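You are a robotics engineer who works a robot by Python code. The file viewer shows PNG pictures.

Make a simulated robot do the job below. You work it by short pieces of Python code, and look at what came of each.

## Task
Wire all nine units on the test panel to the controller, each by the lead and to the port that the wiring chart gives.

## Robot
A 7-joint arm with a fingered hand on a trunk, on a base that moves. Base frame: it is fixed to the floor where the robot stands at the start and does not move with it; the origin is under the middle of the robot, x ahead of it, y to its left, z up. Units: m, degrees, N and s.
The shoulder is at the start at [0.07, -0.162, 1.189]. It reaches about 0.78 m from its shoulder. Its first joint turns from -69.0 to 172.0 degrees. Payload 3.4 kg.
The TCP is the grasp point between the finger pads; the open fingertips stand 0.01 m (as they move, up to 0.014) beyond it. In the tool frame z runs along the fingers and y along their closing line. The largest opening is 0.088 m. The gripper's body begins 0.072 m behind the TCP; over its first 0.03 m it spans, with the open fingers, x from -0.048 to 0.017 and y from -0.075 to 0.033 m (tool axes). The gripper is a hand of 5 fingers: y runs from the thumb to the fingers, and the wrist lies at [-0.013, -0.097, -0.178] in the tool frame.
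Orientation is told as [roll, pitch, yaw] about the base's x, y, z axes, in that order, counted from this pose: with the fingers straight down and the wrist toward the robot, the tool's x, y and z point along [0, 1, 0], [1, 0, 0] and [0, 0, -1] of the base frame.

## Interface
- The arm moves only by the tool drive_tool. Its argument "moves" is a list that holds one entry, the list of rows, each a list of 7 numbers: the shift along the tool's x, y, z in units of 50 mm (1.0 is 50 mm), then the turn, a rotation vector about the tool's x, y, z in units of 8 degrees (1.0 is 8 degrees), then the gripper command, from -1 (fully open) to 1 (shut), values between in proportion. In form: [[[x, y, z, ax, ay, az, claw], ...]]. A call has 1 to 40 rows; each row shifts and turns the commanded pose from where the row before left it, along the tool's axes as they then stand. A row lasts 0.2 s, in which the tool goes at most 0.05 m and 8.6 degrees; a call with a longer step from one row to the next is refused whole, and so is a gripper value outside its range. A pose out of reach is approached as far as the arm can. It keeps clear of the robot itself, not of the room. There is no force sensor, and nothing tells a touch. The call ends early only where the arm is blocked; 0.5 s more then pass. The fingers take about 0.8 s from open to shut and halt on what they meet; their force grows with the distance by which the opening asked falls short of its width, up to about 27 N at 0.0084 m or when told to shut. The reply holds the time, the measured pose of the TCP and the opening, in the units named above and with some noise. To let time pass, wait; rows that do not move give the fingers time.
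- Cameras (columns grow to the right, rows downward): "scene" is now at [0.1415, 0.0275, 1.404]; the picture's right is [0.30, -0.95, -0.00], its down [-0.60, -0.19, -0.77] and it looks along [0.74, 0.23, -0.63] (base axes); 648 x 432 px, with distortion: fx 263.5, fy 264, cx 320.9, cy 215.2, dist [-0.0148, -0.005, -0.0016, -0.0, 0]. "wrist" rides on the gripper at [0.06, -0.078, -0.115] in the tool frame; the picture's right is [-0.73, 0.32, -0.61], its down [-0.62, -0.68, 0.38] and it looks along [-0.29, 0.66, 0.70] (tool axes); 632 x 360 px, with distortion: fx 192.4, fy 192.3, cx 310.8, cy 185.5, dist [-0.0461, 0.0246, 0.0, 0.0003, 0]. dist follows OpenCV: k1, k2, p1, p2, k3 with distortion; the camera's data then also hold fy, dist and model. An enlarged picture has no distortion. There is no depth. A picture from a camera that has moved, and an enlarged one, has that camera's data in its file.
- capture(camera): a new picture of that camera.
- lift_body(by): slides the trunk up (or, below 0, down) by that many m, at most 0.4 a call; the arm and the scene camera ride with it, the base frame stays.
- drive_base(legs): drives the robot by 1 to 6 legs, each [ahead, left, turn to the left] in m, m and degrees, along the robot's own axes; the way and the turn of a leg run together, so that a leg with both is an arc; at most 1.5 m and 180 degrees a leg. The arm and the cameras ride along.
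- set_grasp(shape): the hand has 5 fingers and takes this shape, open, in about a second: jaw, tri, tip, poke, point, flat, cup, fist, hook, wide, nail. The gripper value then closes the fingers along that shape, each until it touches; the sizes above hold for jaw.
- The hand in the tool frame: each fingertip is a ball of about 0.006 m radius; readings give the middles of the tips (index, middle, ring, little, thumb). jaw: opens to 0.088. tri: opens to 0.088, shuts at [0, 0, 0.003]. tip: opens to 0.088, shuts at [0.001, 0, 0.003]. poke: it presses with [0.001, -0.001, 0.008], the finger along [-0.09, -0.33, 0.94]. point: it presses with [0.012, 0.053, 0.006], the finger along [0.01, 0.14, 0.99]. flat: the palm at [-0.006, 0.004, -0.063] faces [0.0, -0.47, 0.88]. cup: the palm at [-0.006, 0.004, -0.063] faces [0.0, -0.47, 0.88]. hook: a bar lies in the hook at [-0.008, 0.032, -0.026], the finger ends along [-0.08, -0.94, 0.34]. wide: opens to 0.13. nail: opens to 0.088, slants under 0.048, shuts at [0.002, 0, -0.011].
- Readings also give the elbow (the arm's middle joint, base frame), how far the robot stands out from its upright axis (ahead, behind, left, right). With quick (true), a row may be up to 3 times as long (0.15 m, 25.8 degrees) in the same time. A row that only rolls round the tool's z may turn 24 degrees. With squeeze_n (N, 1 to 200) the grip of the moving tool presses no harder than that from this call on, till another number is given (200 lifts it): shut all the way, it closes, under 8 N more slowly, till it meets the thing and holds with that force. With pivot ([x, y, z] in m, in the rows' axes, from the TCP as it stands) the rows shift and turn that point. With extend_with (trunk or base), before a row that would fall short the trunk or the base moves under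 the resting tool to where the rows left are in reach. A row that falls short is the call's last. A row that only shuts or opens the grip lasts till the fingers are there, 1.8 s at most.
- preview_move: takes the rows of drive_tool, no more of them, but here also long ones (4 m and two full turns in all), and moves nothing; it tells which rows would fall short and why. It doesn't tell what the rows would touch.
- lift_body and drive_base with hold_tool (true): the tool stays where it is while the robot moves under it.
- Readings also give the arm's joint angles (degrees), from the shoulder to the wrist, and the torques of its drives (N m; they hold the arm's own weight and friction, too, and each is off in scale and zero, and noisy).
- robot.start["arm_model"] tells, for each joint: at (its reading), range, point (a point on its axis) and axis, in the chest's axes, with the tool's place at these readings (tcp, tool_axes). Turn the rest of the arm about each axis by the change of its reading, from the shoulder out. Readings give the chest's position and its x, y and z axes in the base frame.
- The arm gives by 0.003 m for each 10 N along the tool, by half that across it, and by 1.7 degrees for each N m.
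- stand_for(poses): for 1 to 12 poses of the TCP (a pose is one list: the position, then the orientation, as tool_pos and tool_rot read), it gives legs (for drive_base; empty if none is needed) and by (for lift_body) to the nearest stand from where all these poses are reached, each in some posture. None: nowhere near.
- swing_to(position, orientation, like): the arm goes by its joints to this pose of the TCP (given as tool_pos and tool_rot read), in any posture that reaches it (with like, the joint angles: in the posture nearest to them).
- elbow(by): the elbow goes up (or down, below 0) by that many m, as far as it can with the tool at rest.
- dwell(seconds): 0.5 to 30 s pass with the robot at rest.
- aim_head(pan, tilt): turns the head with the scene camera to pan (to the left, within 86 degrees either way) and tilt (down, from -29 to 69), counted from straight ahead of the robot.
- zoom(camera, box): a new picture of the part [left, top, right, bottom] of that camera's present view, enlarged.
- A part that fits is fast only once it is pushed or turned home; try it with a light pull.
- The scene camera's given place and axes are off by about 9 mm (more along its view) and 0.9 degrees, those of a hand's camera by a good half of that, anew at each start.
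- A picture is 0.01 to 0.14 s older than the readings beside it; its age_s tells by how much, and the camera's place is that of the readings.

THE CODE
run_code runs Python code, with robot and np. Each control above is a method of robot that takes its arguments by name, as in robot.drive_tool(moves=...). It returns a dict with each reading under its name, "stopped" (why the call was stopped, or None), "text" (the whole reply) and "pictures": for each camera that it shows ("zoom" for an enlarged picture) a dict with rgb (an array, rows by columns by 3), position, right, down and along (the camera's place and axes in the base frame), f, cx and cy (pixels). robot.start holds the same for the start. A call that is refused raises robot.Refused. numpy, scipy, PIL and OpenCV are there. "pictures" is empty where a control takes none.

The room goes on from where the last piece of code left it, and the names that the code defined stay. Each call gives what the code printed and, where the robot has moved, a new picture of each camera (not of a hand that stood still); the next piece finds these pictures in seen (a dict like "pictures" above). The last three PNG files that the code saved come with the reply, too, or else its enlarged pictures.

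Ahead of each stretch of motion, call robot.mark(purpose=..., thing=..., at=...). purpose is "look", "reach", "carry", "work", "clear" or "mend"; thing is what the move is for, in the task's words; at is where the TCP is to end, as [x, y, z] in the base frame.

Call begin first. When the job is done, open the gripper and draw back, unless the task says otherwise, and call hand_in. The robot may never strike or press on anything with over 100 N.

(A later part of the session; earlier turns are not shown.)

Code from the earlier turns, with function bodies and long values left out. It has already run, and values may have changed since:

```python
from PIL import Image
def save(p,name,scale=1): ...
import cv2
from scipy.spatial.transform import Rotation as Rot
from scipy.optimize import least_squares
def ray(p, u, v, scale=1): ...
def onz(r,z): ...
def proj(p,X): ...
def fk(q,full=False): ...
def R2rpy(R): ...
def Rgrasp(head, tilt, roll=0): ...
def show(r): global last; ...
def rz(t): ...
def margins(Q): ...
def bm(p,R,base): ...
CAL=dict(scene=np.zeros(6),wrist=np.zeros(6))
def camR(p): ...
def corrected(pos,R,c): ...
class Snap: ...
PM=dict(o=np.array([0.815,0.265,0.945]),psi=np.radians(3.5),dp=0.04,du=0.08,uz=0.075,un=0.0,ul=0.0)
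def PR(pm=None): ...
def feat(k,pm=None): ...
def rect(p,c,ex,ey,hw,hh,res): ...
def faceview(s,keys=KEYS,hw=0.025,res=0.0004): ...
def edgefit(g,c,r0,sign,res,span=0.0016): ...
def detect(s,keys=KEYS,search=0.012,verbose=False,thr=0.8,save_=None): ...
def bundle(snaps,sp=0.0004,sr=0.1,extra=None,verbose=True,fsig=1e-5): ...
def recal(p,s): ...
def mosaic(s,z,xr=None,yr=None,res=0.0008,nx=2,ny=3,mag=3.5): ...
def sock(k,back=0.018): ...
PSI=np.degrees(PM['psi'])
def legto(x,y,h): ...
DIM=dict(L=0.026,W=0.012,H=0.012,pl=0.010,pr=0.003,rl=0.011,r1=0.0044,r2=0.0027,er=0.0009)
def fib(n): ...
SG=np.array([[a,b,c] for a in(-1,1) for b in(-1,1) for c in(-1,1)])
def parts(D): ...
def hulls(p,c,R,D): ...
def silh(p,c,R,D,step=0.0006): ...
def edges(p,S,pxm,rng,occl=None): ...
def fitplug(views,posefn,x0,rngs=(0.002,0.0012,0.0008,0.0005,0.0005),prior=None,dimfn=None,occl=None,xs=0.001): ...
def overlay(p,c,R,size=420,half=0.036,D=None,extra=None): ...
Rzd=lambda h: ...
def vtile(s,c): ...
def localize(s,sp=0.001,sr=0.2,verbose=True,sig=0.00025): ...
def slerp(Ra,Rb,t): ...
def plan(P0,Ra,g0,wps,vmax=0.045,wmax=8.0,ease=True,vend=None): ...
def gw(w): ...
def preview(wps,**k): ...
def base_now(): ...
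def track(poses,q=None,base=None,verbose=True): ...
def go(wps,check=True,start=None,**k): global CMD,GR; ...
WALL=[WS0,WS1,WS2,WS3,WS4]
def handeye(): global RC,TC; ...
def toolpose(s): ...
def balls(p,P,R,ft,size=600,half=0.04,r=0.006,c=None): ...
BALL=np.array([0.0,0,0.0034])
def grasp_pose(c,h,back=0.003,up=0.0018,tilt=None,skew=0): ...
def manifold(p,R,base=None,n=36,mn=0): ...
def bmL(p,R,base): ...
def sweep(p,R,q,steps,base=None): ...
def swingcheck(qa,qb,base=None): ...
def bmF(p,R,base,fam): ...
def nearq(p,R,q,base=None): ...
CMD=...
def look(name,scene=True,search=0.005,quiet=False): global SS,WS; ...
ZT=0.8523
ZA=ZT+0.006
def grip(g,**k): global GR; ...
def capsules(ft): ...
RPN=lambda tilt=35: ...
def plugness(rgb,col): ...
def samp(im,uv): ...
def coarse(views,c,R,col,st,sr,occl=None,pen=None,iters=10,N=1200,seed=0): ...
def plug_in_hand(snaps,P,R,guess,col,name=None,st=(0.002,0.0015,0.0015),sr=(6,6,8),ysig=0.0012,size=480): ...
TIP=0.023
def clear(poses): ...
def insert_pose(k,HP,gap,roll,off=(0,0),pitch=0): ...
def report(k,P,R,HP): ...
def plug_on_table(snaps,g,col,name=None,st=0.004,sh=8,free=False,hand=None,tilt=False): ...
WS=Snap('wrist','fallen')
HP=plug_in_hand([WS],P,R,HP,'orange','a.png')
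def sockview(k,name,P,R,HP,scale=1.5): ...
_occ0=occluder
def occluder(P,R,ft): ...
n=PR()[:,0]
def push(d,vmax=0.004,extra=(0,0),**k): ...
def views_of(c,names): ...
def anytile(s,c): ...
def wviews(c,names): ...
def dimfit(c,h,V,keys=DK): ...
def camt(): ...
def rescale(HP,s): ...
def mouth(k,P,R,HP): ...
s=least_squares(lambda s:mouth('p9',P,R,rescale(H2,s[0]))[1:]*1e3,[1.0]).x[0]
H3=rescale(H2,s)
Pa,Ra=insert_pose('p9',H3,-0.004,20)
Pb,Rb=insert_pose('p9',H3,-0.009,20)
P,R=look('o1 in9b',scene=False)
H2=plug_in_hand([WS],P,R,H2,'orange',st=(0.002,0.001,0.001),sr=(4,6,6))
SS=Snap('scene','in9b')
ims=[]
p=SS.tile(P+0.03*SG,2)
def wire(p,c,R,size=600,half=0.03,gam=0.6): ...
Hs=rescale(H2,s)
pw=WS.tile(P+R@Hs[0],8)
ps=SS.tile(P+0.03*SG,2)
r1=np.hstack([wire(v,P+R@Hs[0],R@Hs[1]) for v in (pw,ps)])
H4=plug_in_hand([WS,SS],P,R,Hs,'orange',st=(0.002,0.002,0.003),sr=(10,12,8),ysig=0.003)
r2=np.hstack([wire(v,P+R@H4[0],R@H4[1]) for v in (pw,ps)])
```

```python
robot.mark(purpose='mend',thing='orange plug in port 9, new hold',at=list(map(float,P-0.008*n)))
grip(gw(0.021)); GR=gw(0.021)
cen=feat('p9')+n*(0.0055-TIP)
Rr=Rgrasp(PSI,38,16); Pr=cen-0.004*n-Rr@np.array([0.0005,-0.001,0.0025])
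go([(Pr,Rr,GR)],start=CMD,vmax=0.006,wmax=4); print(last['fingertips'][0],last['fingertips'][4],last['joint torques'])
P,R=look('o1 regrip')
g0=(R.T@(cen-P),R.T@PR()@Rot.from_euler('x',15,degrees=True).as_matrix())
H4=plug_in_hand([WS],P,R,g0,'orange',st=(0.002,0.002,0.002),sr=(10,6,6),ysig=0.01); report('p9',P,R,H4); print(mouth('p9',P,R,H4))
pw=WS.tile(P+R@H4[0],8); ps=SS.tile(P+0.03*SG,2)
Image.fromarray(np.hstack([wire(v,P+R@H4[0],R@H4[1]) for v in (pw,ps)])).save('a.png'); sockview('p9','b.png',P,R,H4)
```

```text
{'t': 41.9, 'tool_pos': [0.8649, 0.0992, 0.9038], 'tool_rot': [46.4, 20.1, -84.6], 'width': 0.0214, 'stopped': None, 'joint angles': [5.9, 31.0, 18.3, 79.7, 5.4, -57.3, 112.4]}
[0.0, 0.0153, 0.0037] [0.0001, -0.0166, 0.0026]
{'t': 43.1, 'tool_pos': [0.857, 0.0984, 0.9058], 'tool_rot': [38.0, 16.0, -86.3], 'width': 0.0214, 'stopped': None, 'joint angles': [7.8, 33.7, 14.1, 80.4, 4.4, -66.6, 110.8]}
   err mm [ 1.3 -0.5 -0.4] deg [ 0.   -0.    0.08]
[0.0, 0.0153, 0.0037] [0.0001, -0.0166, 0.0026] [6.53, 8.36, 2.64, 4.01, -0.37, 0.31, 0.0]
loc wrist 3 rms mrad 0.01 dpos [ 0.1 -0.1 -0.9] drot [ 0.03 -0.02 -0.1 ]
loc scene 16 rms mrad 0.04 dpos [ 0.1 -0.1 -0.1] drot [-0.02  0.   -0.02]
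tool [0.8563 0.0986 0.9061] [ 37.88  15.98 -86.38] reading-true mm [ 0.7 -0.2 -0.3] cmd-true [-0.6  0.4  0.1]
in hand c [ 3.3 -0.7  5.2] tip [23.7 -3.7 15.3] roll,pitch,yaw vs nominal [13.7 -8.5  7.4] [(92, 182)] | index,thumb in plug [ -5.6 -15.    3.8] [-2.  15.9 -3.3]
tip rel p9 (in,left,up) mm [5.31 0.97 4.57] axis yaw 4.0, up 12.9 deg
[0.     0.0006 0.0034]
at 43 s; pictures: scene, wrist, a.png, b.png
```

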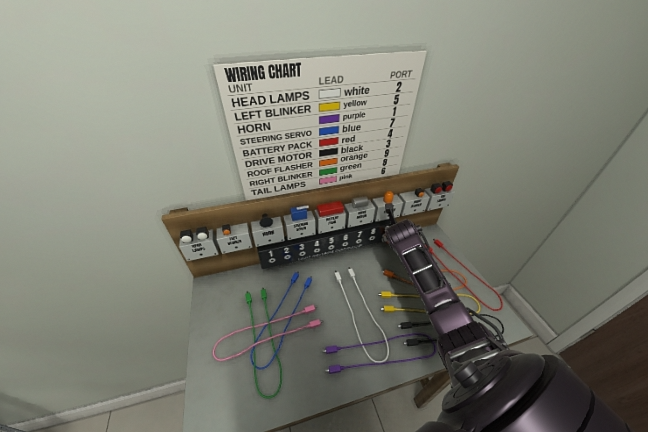

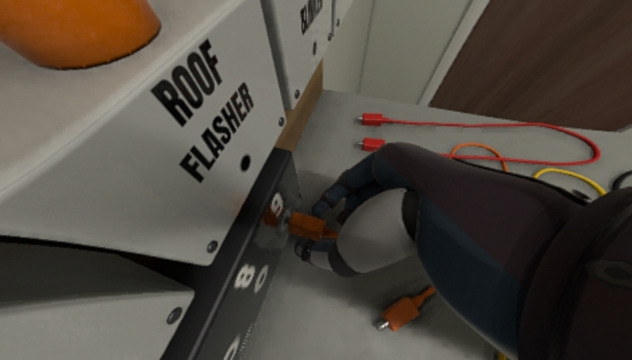

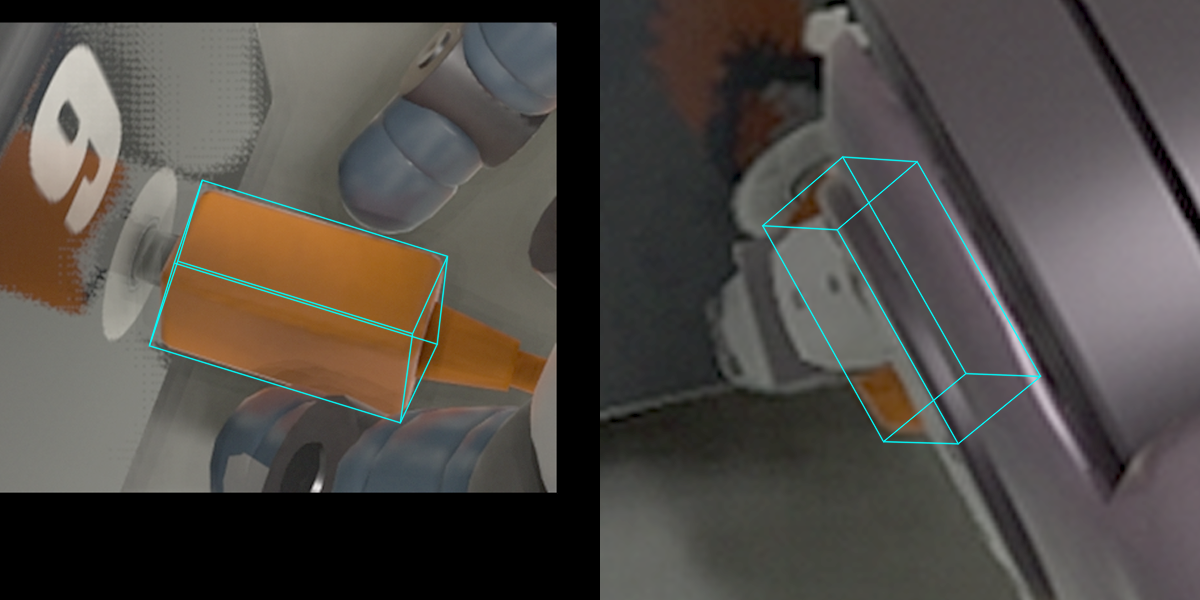

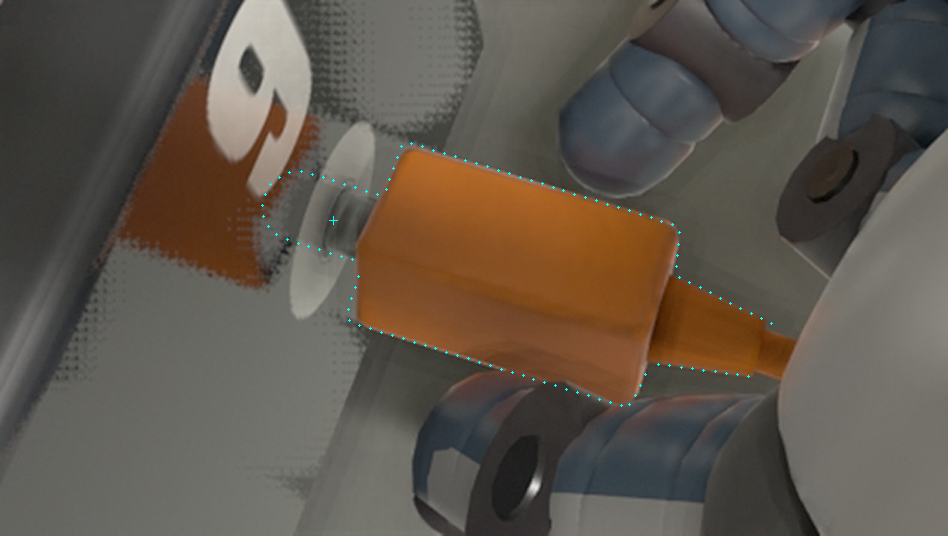

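```python
occluder=_occ0
_silh0=silh
CLIP=False
def silh(p,c,R,D,step=0.0006):
    S,pxm=_silh0(p,c,R,D,step)
    if CLIP:
        X=parts(D)[1]; m=S[:,0]==1; L=X[S[m,1].astype(int)]*(1-S[m,3:4])+X[S[m,2].astype(int)]*S[m,3:4]
        keep=np.ones(len(S),bool); keep[m]=((c+L@R.T-PM['o'])@PR()[:,0])<-0.0035; S=S[keep]
    return S,pxm
CLIP=True
def seated_fit(s,k,depth,roll,keys=(),hand=None,sig=(0.0002,3),name=None,V=None):
    Rn=PR(); V=V or [s.tile(feat(k)-0.018*Rn[:,0]+0.02*SG*[1,1,0.8],2)]
    def pf(x):
        Rw=Rn@Rot.from_euler('xyz',x[3:6]*20).as_matrix(); return feat(k)+Rn@[0,x[1],x[2]]+Rw[:,0]*(x[0]-TIP),Rw
    df=lambda x:dict(DIM,**dict(zip(keys,x[6:]))); x0=np.r_[depth,0,0,np.radians(roll)/20,0,0,[DIM[k_] for k_ in keys]]
    pr=lambda x:np.r_[x[1:3]/sig[0]*3,x[4:6]*20/np.radians(sig[1]),(x[6:]-x0[6:])/0.0003]
    x,q=fitplug(V,pf,x0,rngs=(0.0015,0.001,0.0007,0.0005,0.0004),prior=pr,dimfn=df,occl=occluder(*hand) if hand else None)
    print(k,'depth,left,up',np.round(x[:3]*1e3,2),'roll,pitch,yaw',np.round(np.degrees(x[3:6]*20),1),{k_:round(float(v*1e3),2) for k_,v in zip(keys,x[6:])},q)
    return pf(x),df(x),x,V
ims=[]
for keys in ((),('L','W','H','er','r1','r2','rl')):
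    (cw,Rw),D,x,V=seated_fit(WS,'p9',0.0055,18,keys,(P,R,last['fingertips'])); ims.append(overlay(V[0],cw,Rw,700,0.026,D))
Image.fromarray(np.hstack(ims)).save('a.png')
```

```text
p9 depth,left,up [ 5.93 -0.05  0.03] roll,pitch,yaw [28.9 -7.3  2.8] {} [(75, 145)]
p9 depth,left,up [ 5.72 -0.15  0.04] roll,pitch,yaw [22.4 -1.3  1.1] {'L': 25.65, 'W': 12.4, 'H': 12.26, 'er': 1.08, 'r1': 3.81, 'r2': 2.25, 'rl': 9.98} [(96, 143)]
at 43 s; pictures: a.png
```

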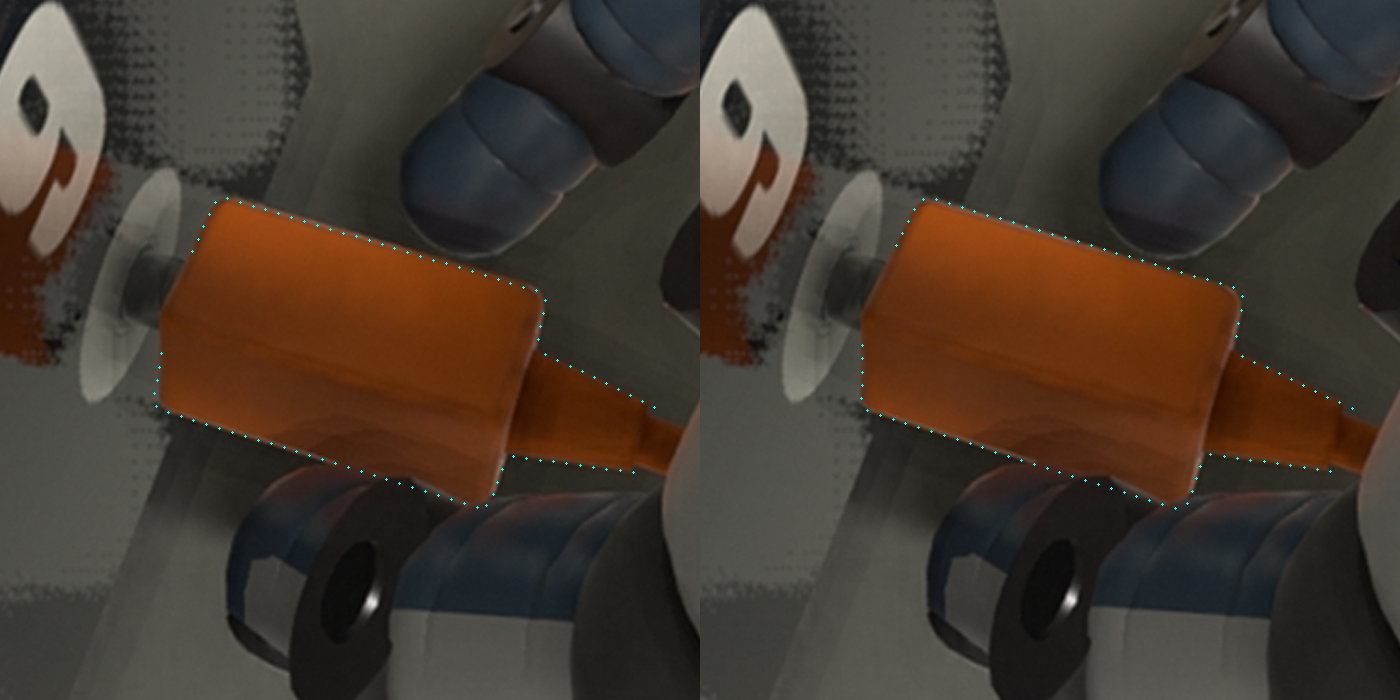

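```python
CLIP=False
DIM.update(L=0.0257,W=0.01235,H=0.01235,er=0.0011,r1=0.0038,r2=0.00225,pl=0.0098,pr=0.0027); TIP=DIM['L']/2+DIM['pl']
def wfit(s,guess,col,st=(0.0015,0.0015,0.0015),sr=(5,5,5),ysig=0.01):
    global last
    keep=last; last=s.read; P_,R_=toolpose(s)
    class O: 
        def tile(self,pts,m): return anytile(s,pts.mean(0))
    try: H=plug_in_hand([O()],P_,R_,guess,col,None,st,sr,ysig)
    finally: last=keep
    return P_,R_,H
for nm,c_,h_ in (('o1 down',(0.8048,0.09,ZA),69.7),('o1 above',(0.8048,0.09,ZA),69.7),('o1 pre',(0.8048,0.09,ZA),69.7),('o1 again',(0.8638,0.0773,ZA),45.6),('o1 shut2',(0.862,0.078,ZA),43)):
    s_=[w for w in WALL if w.name==nm][-1]; P_,R_=toolpose(s_); P_,R_,H=wfit(s_,(R_.T@(np.array(c_)-P_),R_.T@Rzd(h_)),'orange')
    print('   ->',nm,P_+R_@H[0],np.round(Rot.from_matrix(R_@H[1]).as_euler('xyz',degrees=True),1))
P_,R_,H=wfit(WALL[12],HP,'orange'); report('p9',P_,R_,H)
CLIP=True
for i in (13,14):
    P_,R_,H=wfit(WALL[i],H,'orange'); report('p9',P_,R_,H)
P_,R_,H=wfit(WS,(R.T@(cw-P),R.T@Rw),'orange'); report('p9',P_,R_,H)
CLIP=False
```

```text
in hand c [2.3 0.4 6.7] tip [20.6  1.  20.1] roll,pitch,yaw vs nominal [-1.6  1.4 -1.4] [(162, 175)] | index,thumb in plug [ -1.9 -16.2   0.6] [-5.  18.9  3.2]
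   -> o1 down [0.8049 0.0903 0.8585] [-1.6  1.4 68.4]
in hand c [-8.1 -1.4 20.5] tip [10.3 -1.1 33.8] roll,pitch,yaw vs nominal [-2.5  1.  -0.8] [(102, 175)] | index,thumb in plug [ -3.4 -22.   16.5] [-4.  18.2 19. ]
   -> o1 above [0.8045 0.0901 0.8588] [-2.5  1.1 68.9]
in hand c [-28.1  32.2  68.4] tip [-9.7 32.8 81.6] roll,pitch,yaw vs nominal [-2.1  0.8 -1.5] [(168, 176)] | index,thumb in plug [-14.9   8.1  69.7] [-16.4  50.5  71.2]
   -> o1 pre [0.8048 0.0901 0.8584] [-2.2  0.7 68.9]
in hand c [ 8.6  4.1 39.2] tip [27.1  4.  52.4] roll,pitch,yaw vs nominal [-2.   0.4  0.4] [(161, 171)] | index,thumb in plug [-28.2 -15.2  24.3] [-27.4  23.   25.4]
   -> o1 again [0.8638 0.0772 0.8587] [-2.2  0.6 45.3]
in hand c [ 2.2 -2.   3.2] tip [20.5 -1.7 16.4] roll,pitch,yaw vs nominal [-3.5  0.7 -0.6] [(93, 179)] | index,thumb in plug [ -1.7 -10.8  -1.3] [-2.   9.7  1.6]
   -> o1 shut2 [0.862  0.0784 0.8596] [-3.4  0.9 45.2]
in hand c [ 1.7 -1.1  4.6] tip [20.2 -1.4 17.7] roll,pitch,yaw vs nominal [0.9 0.2 0.7] [(98, 180)] | index,thumb in plug [ -2.4 -10.    1. ] [-2.2 10.4  0.6]
tip rel p9 (in,left,up) mm [-12.43   0.51   0.09] axis yaw 2.2, up 4.7 deg
in hand c [ 1.8 -1.9  2.6] tip [19.2 -1.7 17.1] roll,pitch,yaw vs nominal [-2.1  4.8 -0.6] [(66, 154)] | index,thumb in plug [ -1.  -10.8  -1.3] [-2.3  9.5 -0.7]
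tip rel p9 (in,left,up) mm [ 1.27 -0.05  0.14] axis yaw 1.1, up -2.3 deg
in hand c [ 0.3 -1.2  2.9] tip [17.2 -2.  17.8] roll,pitch,yaw vs nominal [-1.6  6.4  2. ] [(55, 148)] | index,thumb in plug [  0.2 -10.9   0.6] [-1.4  9.9  0.1]
tip rel p9 (in,left,up) mm [ 3.57 -0.11 -0.37] axis yaw 4.1, up -2.9 deg
in hand c [ 3.2 -0.8  5.1] tip [21.2 -1.3 18.7] roll,pitch,yaw vs nominal [6.9 2.2 1.3] [(95, 146)] | index,thumb in plug [ -3.7 -16.    1.1] [-3.6 15.8 -1.8]
tip rel p9 (in,left,up) mm [ 5.42 -0.09 -0.13] axis yaw 1.0, up 1.0 deg
at 43 s; pictures: none, as the robot has not moved
```

```python
DIM.update(W=0.0125,H=0.0122)
robot.mark(purpose='work',thing='orange lead into port 9',at=list(map(float,P+0.005*n)))
grip(1.0,squeeze_n=16); print(last['joint torques'])
push(0.008,vmax=0.003); print(last['fingertips'][0],last['fingertips'][4],last['joint torques'])
CLIP=True
P,R=look('o1 home',scene=False)
H=plug_in_hand([WS],P,R,H,'orange',st=(0.002,0.001,0.001),sr=(4,4,4)); report('p9',P,R,H)
sockview('p9','a.png',P,R,H)
```

```text
{'t': 44.6, 'tool_pos': [0.8572, 0.0985, 0.9058], 'tool_rot': [38.0, 16.0, -86.3], 'width': 0.0083, 'stopped': None, 'joint angles': [7.9, 33.7, 14.1, 80.4, 4.4, -66.6, 110.9]}
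[0.0016, 0.009, 0.0035] [0.0004, -0.0097, 0.0015]
[6.13, 8.25, 2.66, 3.86, -0.17, 0.39, -0.07]
{'t': 45.7, 'tool_pos': [0.8589, 0.0981, 0.9063], 'tool_rot': [37.5, 16.1, -86.7], 'width': 0.0082, 'stopped': None, 'joint angles': [9.3, 33.8, 13.6, 78.7, 4.3, -66.7, 110.5]}
   err mm [-4.8 -1.3  0.1] deg [ 0.07  0.49 -0.18]
[0.001, 0.0103, 0.003] [-0.0018, -0.01, 0.0021] [9.62, 9.18, 2.37, 5.84, 0.08, 1.9, 0.08]
loc wrist 3 rms mrad 0.01 dpos [-0.   1.   0.3] drot [-0.03 -0.06 -0.01]
tool [0.8589 0.0976 0.9064] [ 37.54  16.06 -86.74] reading-true mm [ 0.   0.5 -0.1] cmd-true [ 4.8  1.8 -0.2]
in hand c [0.5 0.1 5.3] tip [18.2 -1.6 19.3] roll,pitch,yaw vs nominal [2.2 3.5 4.4] [(70, 147)] | index,thumb in plug [ -1.8 -10.    2.4] [-3.  10.4  0.7]
tip rel p9 (in,left,up) mm [ 5.88 -0.36 -2.08] axis yaw 4.0, up 0.3 deg
at 46 s; pictures: scene, wrist, a.png
```

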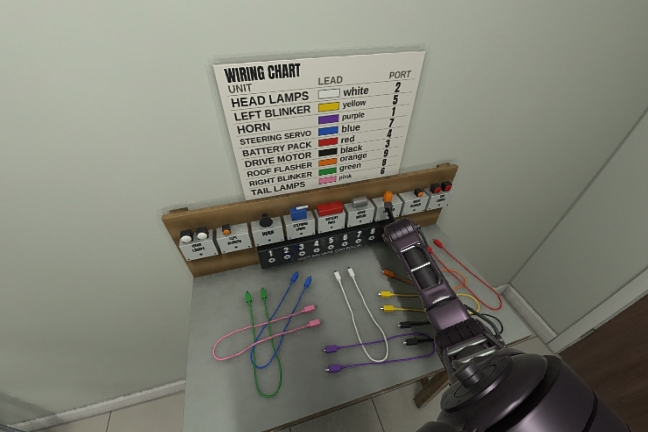

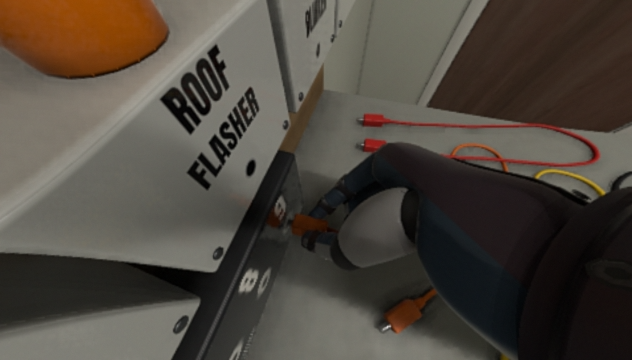

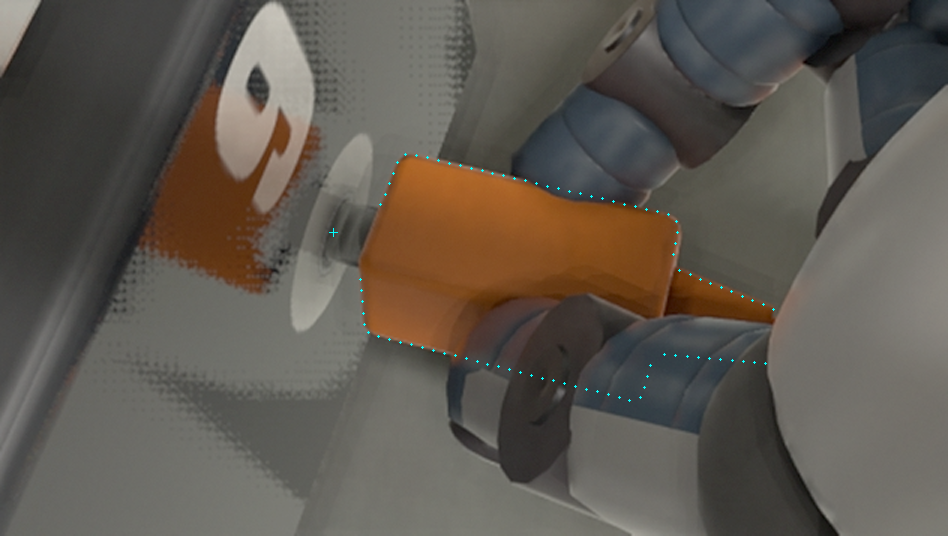

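```python
def jac():
    b=base_now(); p,R_,P_,A=fk(np.array(last['joint angles']),True); Rb=Rzd(b[2]); return np.cross(A,p-P_)@Rb.T
def force(tau0,tau=None):
    d=np.array(tau if tau is not None else last['joint torques'])-np.array(tau0); w=1/np.array([0.5,0.5,0.3,0.3,0.1,0.06,0.05])
    F=np.linalg.lstsq(jac()*w[:,None],d*w,rcond=None)[0]; return np.round(PR().T@F,1)
tau0=[6.13,8.25,2.66,3.86,-0.17,0.39,-0.07]; print('force now (in,left,up)',force(tau0))
push(0.005,vmax=0.003,extra=(0.003,0)); print(last['fingertips'][0],last['fingertips'][4],force(tau0))
P,R=look('o1 home2',scene=False)
H=plug_in_hand([WS],P,R,H,'orange',st=(0.002,0.001,0.001),sr=(4,4,4)); report('p9',P,R,H)
sockview('p9','a.png',P,R,H)
```

```text
force now (in,left,up) [8.  1.3 1.2]
{'t': 46.5, 'tool_pos': [0.8642, 0.1009, 0.9068], 'tool_rot': [37.4, 15.9, -86.8], 'width': 0.0082, 'stopped': None, 'joint angles': [10.5, 33.6, 13.0, 77.6, 3.7, -66.6, 110.5]}
   err mm [-4.3 -1.9  0.6] deg [-0.13  0.57 -0.25]
[0.001, 0.0103, 0.003] [-0.0014, -0.01, 0.0025] [10.5  2.6  0.4]
loc wrist 3 rms mrad 0.02 dpos [-0.7  0.3  1. ] drot [-0.03 -0.05  0.02]
tool [0.8627 0.0998 0.9065] [ 37.42  15.96 -86.84] reading-true mm [1.5 1.1 0.3] cmd-true [ 5.8  3.  -0.3]
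in hand c [0.4 1.  5.9] tip [18.5  0.4 19.4] roll,pitch,yaw vs nominal [0.8 1.8 1.5] [(61, 147)] | index,thumb in plug [-1.5 -9.2  2.8] [-3.1 11.1  1.5]
tip rel p9 (in,left,up) mm [10.13 -0.53 -2.53] axis yaw 0.8, up 1.1 deg
at 47 s; pictures: scene, wrist, a.png
```

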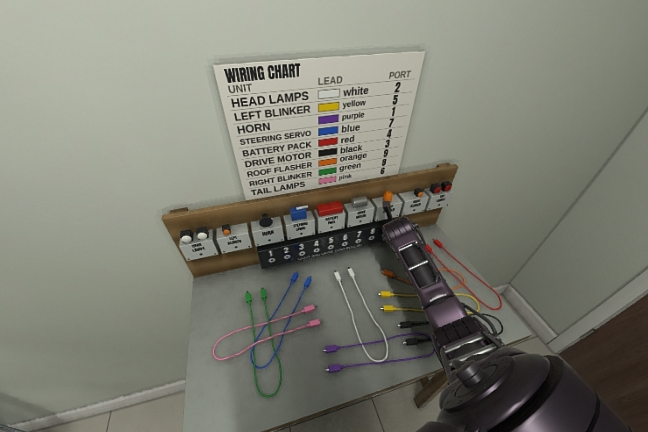

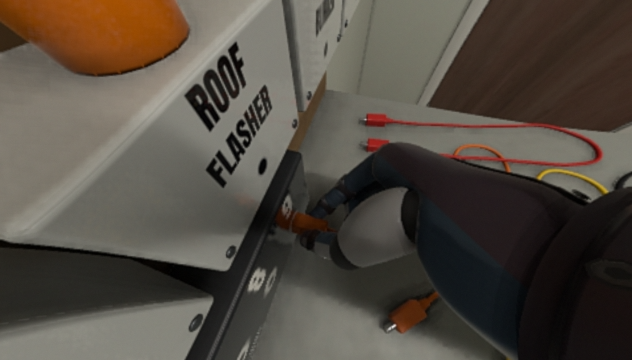

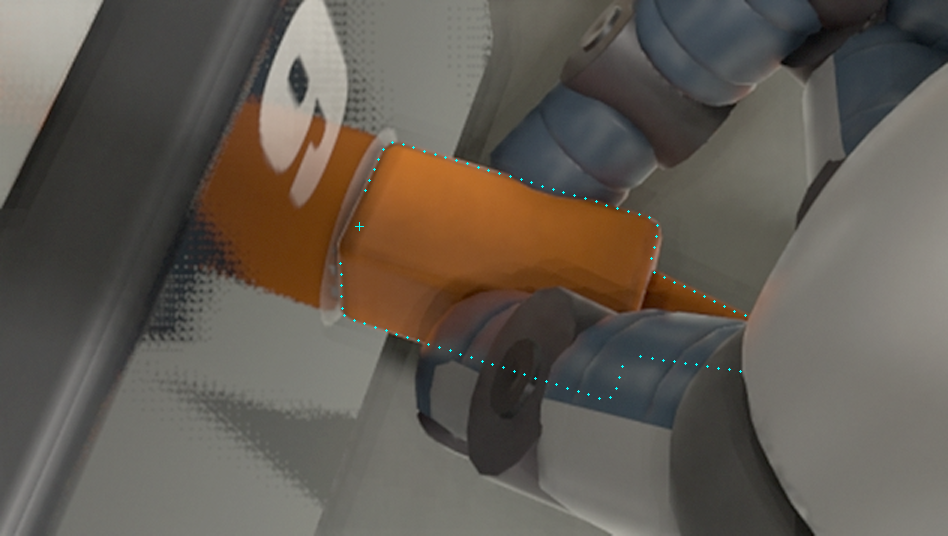

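```python
robot.mark(purpose='work',thing='orange plug in port 9, light pull',at=list(map(float,P-0.004*n)))
push(-0.0105,vmax=0.005,extra=(-0.0035,0)); print(last['fingertips'][0],last['fingertips'][4],force(tau0))
P,R=look('o1 pull',scene=False)
def gapcheck(k,s=None,roll=17,hand=True,depth=0.0095):
    global CLIP; CLIP=True; s=s or WS
    (cw,Rw),D,x,V=seated_fit(s,k,depth,roll,(),(P,R,last['fingertips']) if hand else None); CLIP=False
    return cw,Rw,x[0]
cw,Rw,d=gapcheck('p9'); H=(R.T@(cw-P),R.T@Rw); CLIP=True; sockview('p9','a.png',P,R,H); CLIP=False
```

```text
{'t': 47.7, 'tool_pos': [0.8606, 0.101, 0.9057], 'tool_rot': [37.7, 16.1, -86.4], 'width': 0.0082, 'stopped': None, 'joint angles': [8.7, 33.5, 14.0, 79.5, 4.2, -66.6, 110.4]}
   err mm [ 2.4  2.4 -0.5] deg [0.08 0.29 0.07]
[0.0012, 0.0095, 0.003] [0.001, -0.0091, 0.0024] [-3.  -0.3  1.9]
loc wrist 3 rms mrad 0.01 dpos [ 0.2 -0.4 -0.1] drot [-0.03  0.01 -0.05]
tool [0.8601 0.0993 0.906 ] [ 37.78  16.07 -86.42] reading-true mm [ 0.5  1.7 -0.3] cmd-true [-1.8 -0.7  0.3]
p9 depth,left,up [ 9.52  0.07 -0.04] roll,pitch,yaw [14.3 -2.6  0.2] {} [(56, 146)]
at 48 s; pictures: scene, wrist, a.png
```

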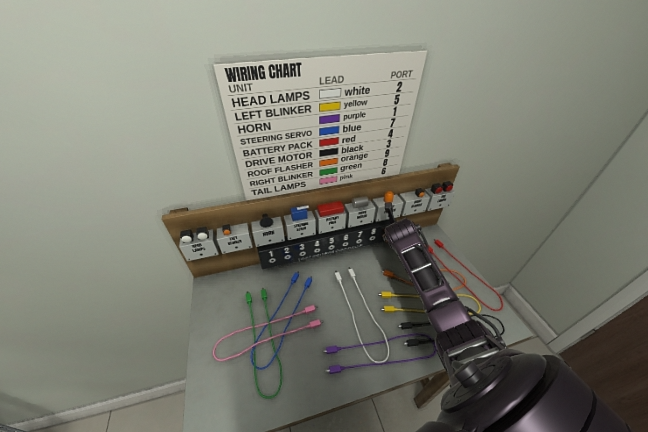

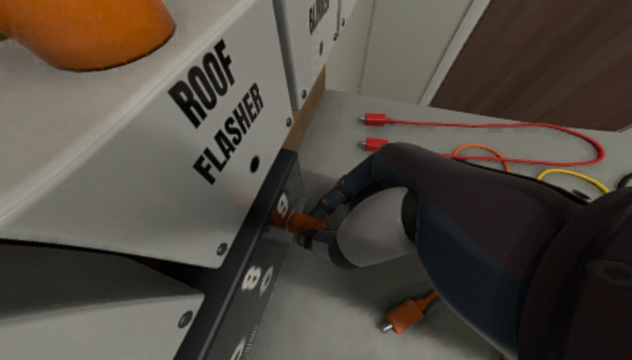

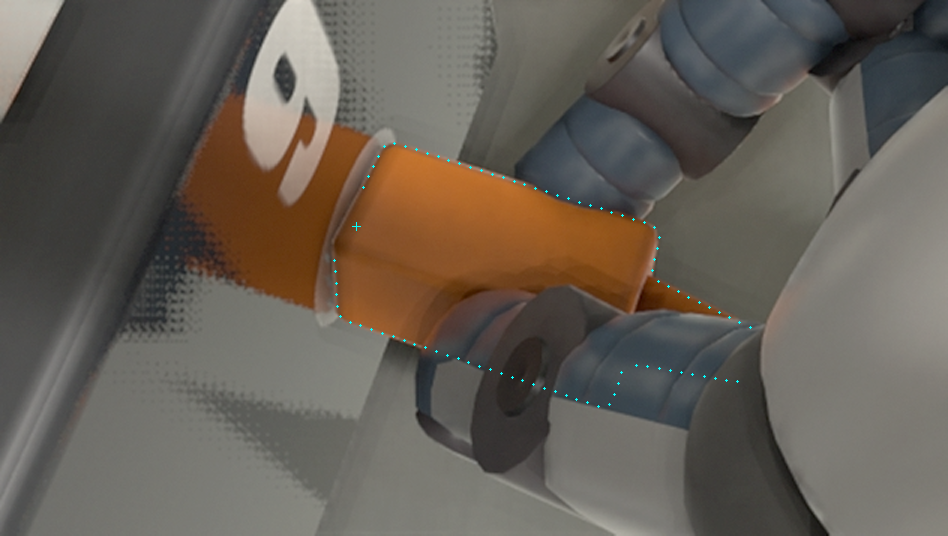

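```python
c,h=plug_on_table([WS],(0.765,0.103,70),'orange',st=0.005,hand=(P,R,last['fingertips']))
Pg,Rg=grasp_pose(c,h,up=0.001,back=0.003)
def release(w=0.024):
    global GR
    r=robot.drive_tool(moves=[[[0,0,0,0,0,0,gw(w)]]]); GR=gw(w); show(r)
robot.mark(purpose='clear',thing='orange plug in port 9',at=list(map(float,P-0.03*R[:,2])))
release()
robot.mark(purpose='reach',thing='orange lead, second plug',at=list(map(float,Pg)))
wp=[(CMD[0]-0.028*R[:,2],slerp(R,Rg,0.03),GR),(Pg+[0.0,-0.02,0.085],Rg,gw(0.026))]
rows,poses=plan(*CMD,GR,wp); clear(poses)
go(wp,start=CMD,vmax=0.035)
P,R=look('o2 pre')
save(SS.tile(np.array([[0.9,0.16,0.92],[0.62,-0.12,ZT],[0.7,0.2,ZT],[0.88,-0.05,ZT]]),2,3),'a.png',1.6)
save(WS.tile(np.array([feat('p9')+[0,0.03,0.02],[0.74,0.0,ZT],[0.75,0.14,ZT]]),2,2),'b.png',1.6)
```

```text
plug [0.765  0.103  0.8583] [ 0.  0. 70.] [(0, 177)]
{'t': 49.0, 'tool_pos': [0.8596, 0.0981, 0.9058], 'tool_rot': [37.7, 16.1, -86.5], 'width': 0.0244, 'stopped': None, 'joint angles': [8.6, 33.6, 14.1, 79.6, 4.3, -66.7, 110.4]}
clear of panel 33.4 mm (part 5, row 0), of table 54.9 mm
{'t': 51.6, 'tool_pos': [0.764, 0.0779, 0.9475], 'tool_rot': [35.0, 0.1, -19.9], 'width': 0.0261, 'stopped': None, 'joint angles': [-40.9, 64.6, 22.9, 86.4, 93.5, -22.1, 21.0]}
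   err mm [ 0.7 -0.4  0.4] deg [0.03 0.09 0.13]
loc wrist 12 rms mrad 0.17 dpos [ 0.8  0.6 -0.9] drot [ 0.01 -0.01 -0.04]
loc scene 17 rms mrad 0.04 dpos [ 0.2 -0.  -0.1] drot [-0.01  0.01 -0.03]
tool [0.7642 0.0781 0.9482] [ 34.91   0.08 -19.93] reading-true mm [-0.2 -0.2 -0.7] cmd-true [-0.9  0.3 -1.1]
at 52 s; pictures: scene, wrist, a.png, b.png
```

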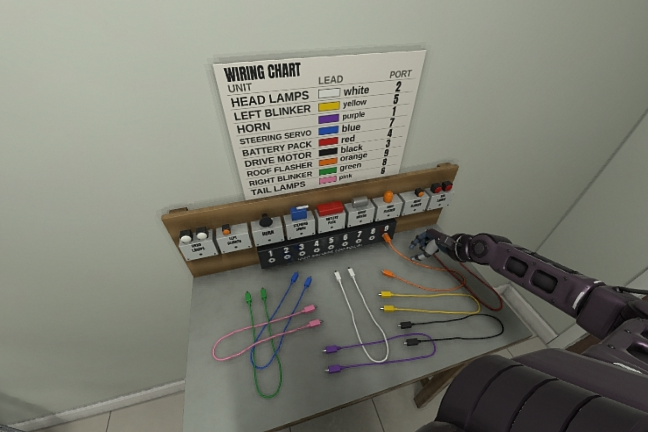

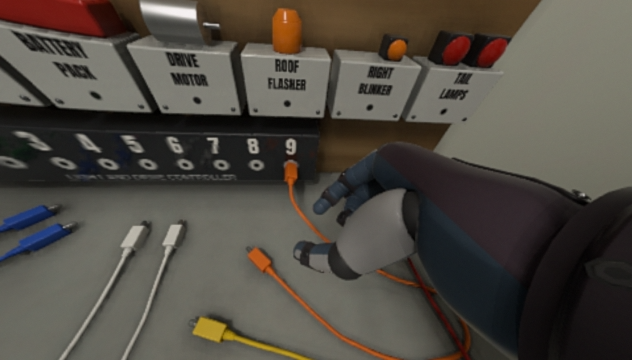

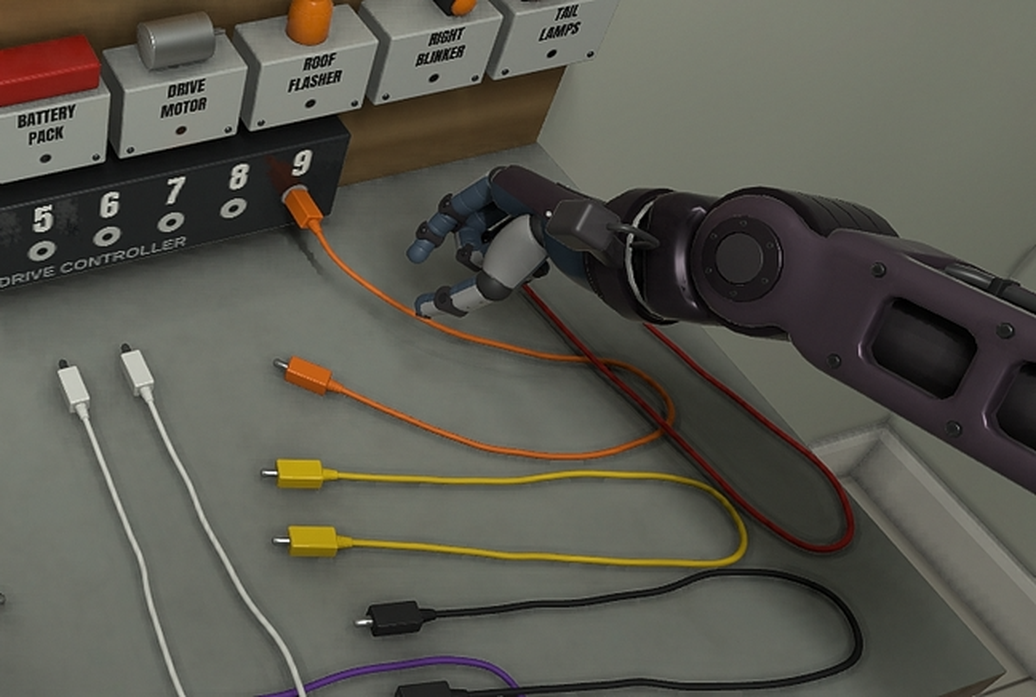

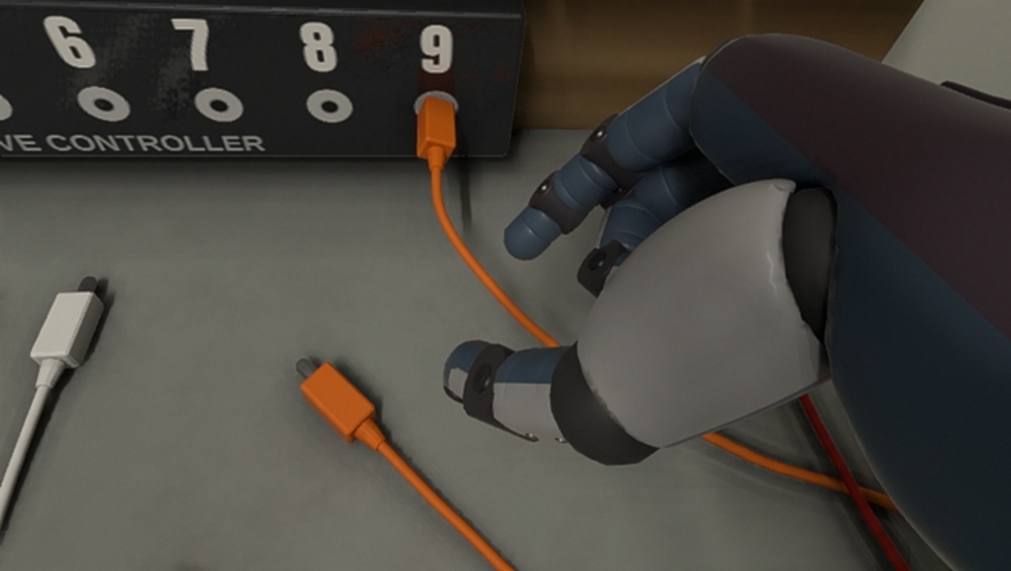

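```python
def guess(s,tip,rear,p=None,scale=1):
    p=s.pic(p); t0=onz(ray(p,*tip,scale),ZA); t1=onz(ray(p,*rear,scale),ZA); return (*((t0+t1)/2)[:2],np.degrees(np.arctan2(*(t0-t1)[[1,0]])))
ZT=0.8524; ZA=0.8585
CLIP=False
c,h=plug_on_table([WS,SS],guess(WS,(249,249),(271,271)),'orange','b.png',st=0.003,free=True,hand=(P,R,last['fingertips']))
def descend(c,h,P,R,tilt=35,skew=0,up=0.0006,back=0.0035,w=0.024,via=None,hi=0.022):
    Pg,Rg=grasp_pose([c[0],c[1],ZA],h,up=up,back=back,tilt=tilt,skew=skew); d=Rzd(h)[:,0]
    wp=(via or [])+[(Pg-0.004*d+[0,0,hi],Rg,gw(w+0.002)),(Pg,Rg,gw(w))]
    clear(plan(P,R,GR,wp)[1]); go(wp,start=(P,R),vmax=0.028,wmax=7); return Pg,Rg
def pinch(col,c,h,name='a.png',N=7,tol=0.0016):
    global P,R,HP,CLIP
    CLIP=False
    P,R=look(col+' down',scene=False,quiet=True); b=Rzd(h).T@(P+R@BALL-np.array([c[0],c[1],ZA])); print('pinch point in plug frame mm',np.round(b*1e3,1))
    if b[2]>tol or abs(b[1])>0.003 or abs(b[0]+0.0035)>0.002:
        go([(CMD[0]+Rzd(h)@(np.array([-0.0035,0,0.0006])-b),CMD[1],GR)],start=CMD,check=False)
    grip(1.0,squeeze_n=N)
    P,R=look(col+' shut',scene=False,quiet=True)
    HP=plug_in_hand([WS],P,R,(R.T@(np.array([c[0],c[1],ZA])-P),R.T@Rzd(h)),col,name); print('plug at',P+R@HP[0])
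robot.mark(purpose='reach',thing='orange lead, second plug',at=list(map(float,grasp_pose(c,h)[0])))
descend(c,h,P,R)
pinch('orange',c,h)
```

```text
plug [0.7715 0.13   0.8587] [ 0.   0.  49.4] [(100, 167), (174, 189)]
clear of panel 85.5 mm (part 0, row 0), of table 2.3 mm
{'t': 53.1, 'tool_pos': [0.7669, 0.1266, 0.862], 'tool_rot': [35.1, 0.2, -40.8], 'width': 0.0251, 'stopped': None, 'joint angles': [-19.6, 36.9, 16.9, 89.9, 26.8, -33.0, 67.4]}
   err mm [-1.   0.7  0.1] deg [ 0.21  0.09 -0.17]
tool [0.768  0.1268 0.8621] [ 35.2    0.29 -40.7 ] reading-true mm [-1.1 -0.2 -0.1] cmd-true [-0.1 -0.9 -0.2]
pinch point in plug frame mm [-2.7  0.5  0.8]
{'t': 54.6, 'tool_pos': [0.7664, 0.1265, 0.8621], 'tool_rot': [35.1, 0.2, -40.7], 'width': 0.0078, 'stopped': None, 'joint angles': [-19.6, 36.9, 16.9, 90.0, 26.7, -33.0, 67.4]}
[0.0023, 0.0096, 0.0038] [-0.0003, -0.0103, 0.0025]
tool [0.7674 0.1267 0.8622] [ 35.15   0.26 -40.69] reading-true mm [-1.  -0.2 -0.1] cmd-true [ 0.5 -0.8 -0.3]
in hand c [ 3.2 -1.3  5.6] tip [21.6 -2.7 18.8] roll,pitch,yaw vs nominal [-3.3  0.6  3.6] [(101, 177)] | index,thumb in plug [ -2.5 -10.8   0.3] [-4.1  9.2  1. ]
plug at [0.7702 0.132  0.8594]
at 55 s; pictures: scene, wrist, b.png, a.png
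```

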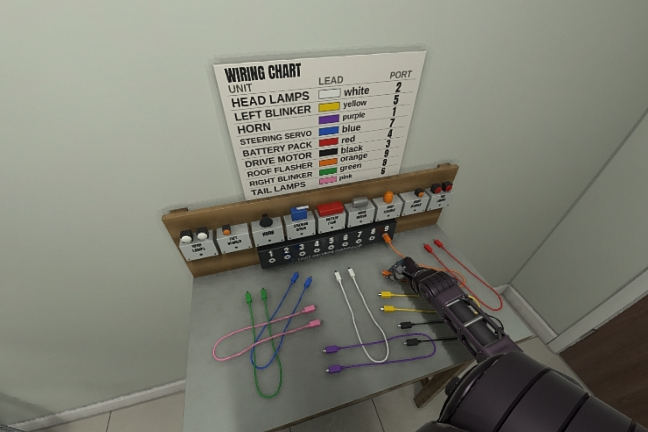

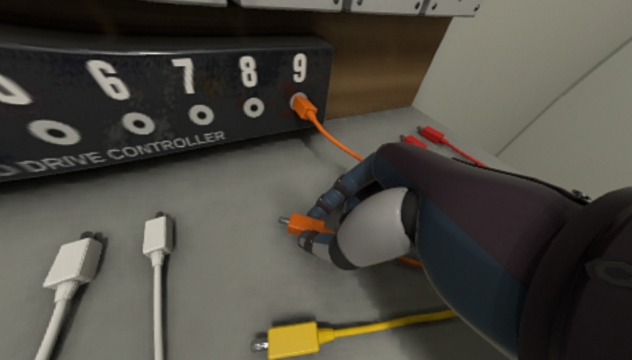

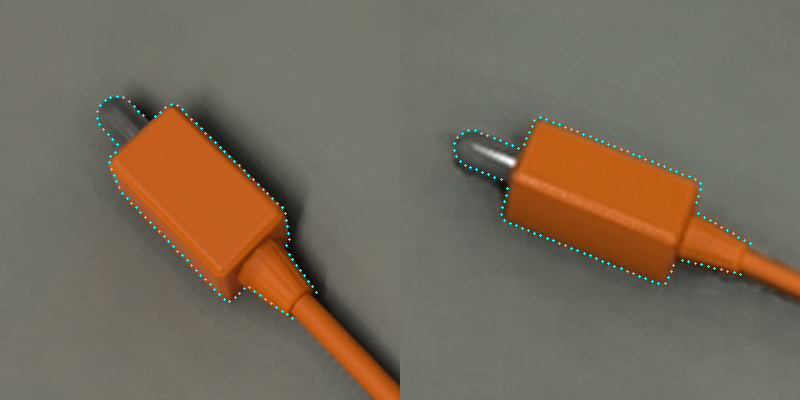

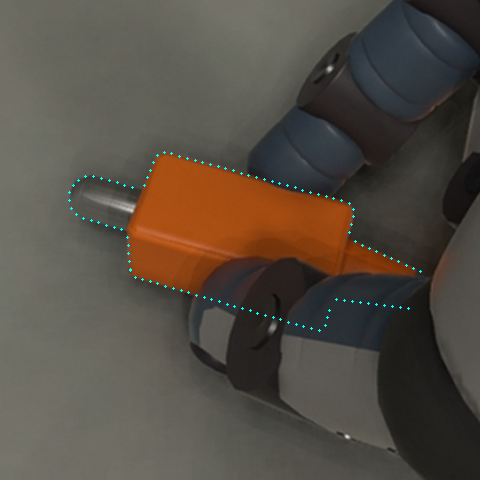

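```python
def carry(k,col,roll,via=None,lift=0.035,gap=0.012,name='a.png',vmax=0.035,scene=False):
    global P,R,HP,CLIP,tau0
    Pi,Ri=insert_pose(k,HP,gap,roll)
    wp=(via if via is not None else [(P+[0,0,lift],slerp(R,Ri,0.15),1)])+[(Pi-0.028*n+[0,0,0.004],slerp(R,Ri,0.95),1),(Pi,Ri,1)]
    clear(plan(P,R,1,wp,vmax=vmax)[1])
    robot.mark(purpose='carry',thing='%s lead to %s'%(col,NAME[k]),at=list(map(float,Pi)))
    go(wp,start=(P,R),vmax=vmax,wmax=7.5); sight(k,col,name,scene)
def sight(k,col,name='a.png',scene=False,st=(0.002,0.0015,0.0015),sr=(6,7,9)):
    global P,R,HP,CLIP,tau0
    print(last['fingertips'][0],last['fingertips'][4]); tau0=last['joint torques']
    P,R=look(col+' pre '+k,scene=scene); CLIP=False
    HP=plug_in_hand([WS],P,R,HP,col,None,st,sr); report(k,P,R,HP); sockview(k,name,P,R,HP)
NAME={'p%d'%i:'port %d'%i for i in range(1,10)}
NAME.update({'u%d'%(i+1):s for i,s in enumerate(['HEAD LAMPS','LEFT BLINKER','HORN','STEERING SERVO','BATTERY PACK','DRIVE MOTOR','ROOF FLASHER','RIGHT BLINKER','TAIL LAMPS'])})
carry('u7','orange',35,lift=0.05,scene=True)
Image.fromarray(wire(SS.tile(P+0.03*SG,2),P+R@HP[0],R@HP[1])).save('b.png')
```

```text
clear of panel 42.6 mm (part 0, row 9), of table 19.3 mm
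{'t': 57.1, 'tool_pos': [0.8396, 0.1012, 0.9899], 'tool_rot': [33.2, 34.6, -90.9], 'width': 0.0082, 'stopped': None, 'joint angles': [1.8, 55.9, 10.3, 89.8, 41.7, -76.9, 125.0]}
   err mm [1.6 0.3 0.5] deg [-0.32 -0.04 -0.24]
[0.0014, 0.01, 0.0037] [0.0008, -0.011, 0.003]
loc wrist 7 rms mrad 0.15 dpos [-0.8  2.1  0.1] drot [ 0.06 -0.02 -0.08]
loc scene 15 rms mrad 0.04 dpos [ 0.1 -0.1 -0.1] drot [-0.01  0.   -0.02]
tool [0.8378 0.102  0.9892] [ 33.25  34.57 -90.85] reading-true mm [ 1.8 -0.8  0.7] cmd-true [ 0.2 -1.1  0.2]
in hand c [ 3.  -0.8  6.1] tip [21.9 -0.9 18.5] roll,pitch,yaw vs nominal [-2.6 -1.6  0.3] [(97, 179)] | index,thumb in plug [ -2.7 -10.8   0.6] [-3.4 10.1  1.8]
tip rel u7 (in,left,up) mm [-12.18  -0.75  -0.86] axis yaw -4.2, up 0.0 deg
at 57 s; pictures: scene, wrist, a.png, b.png
```

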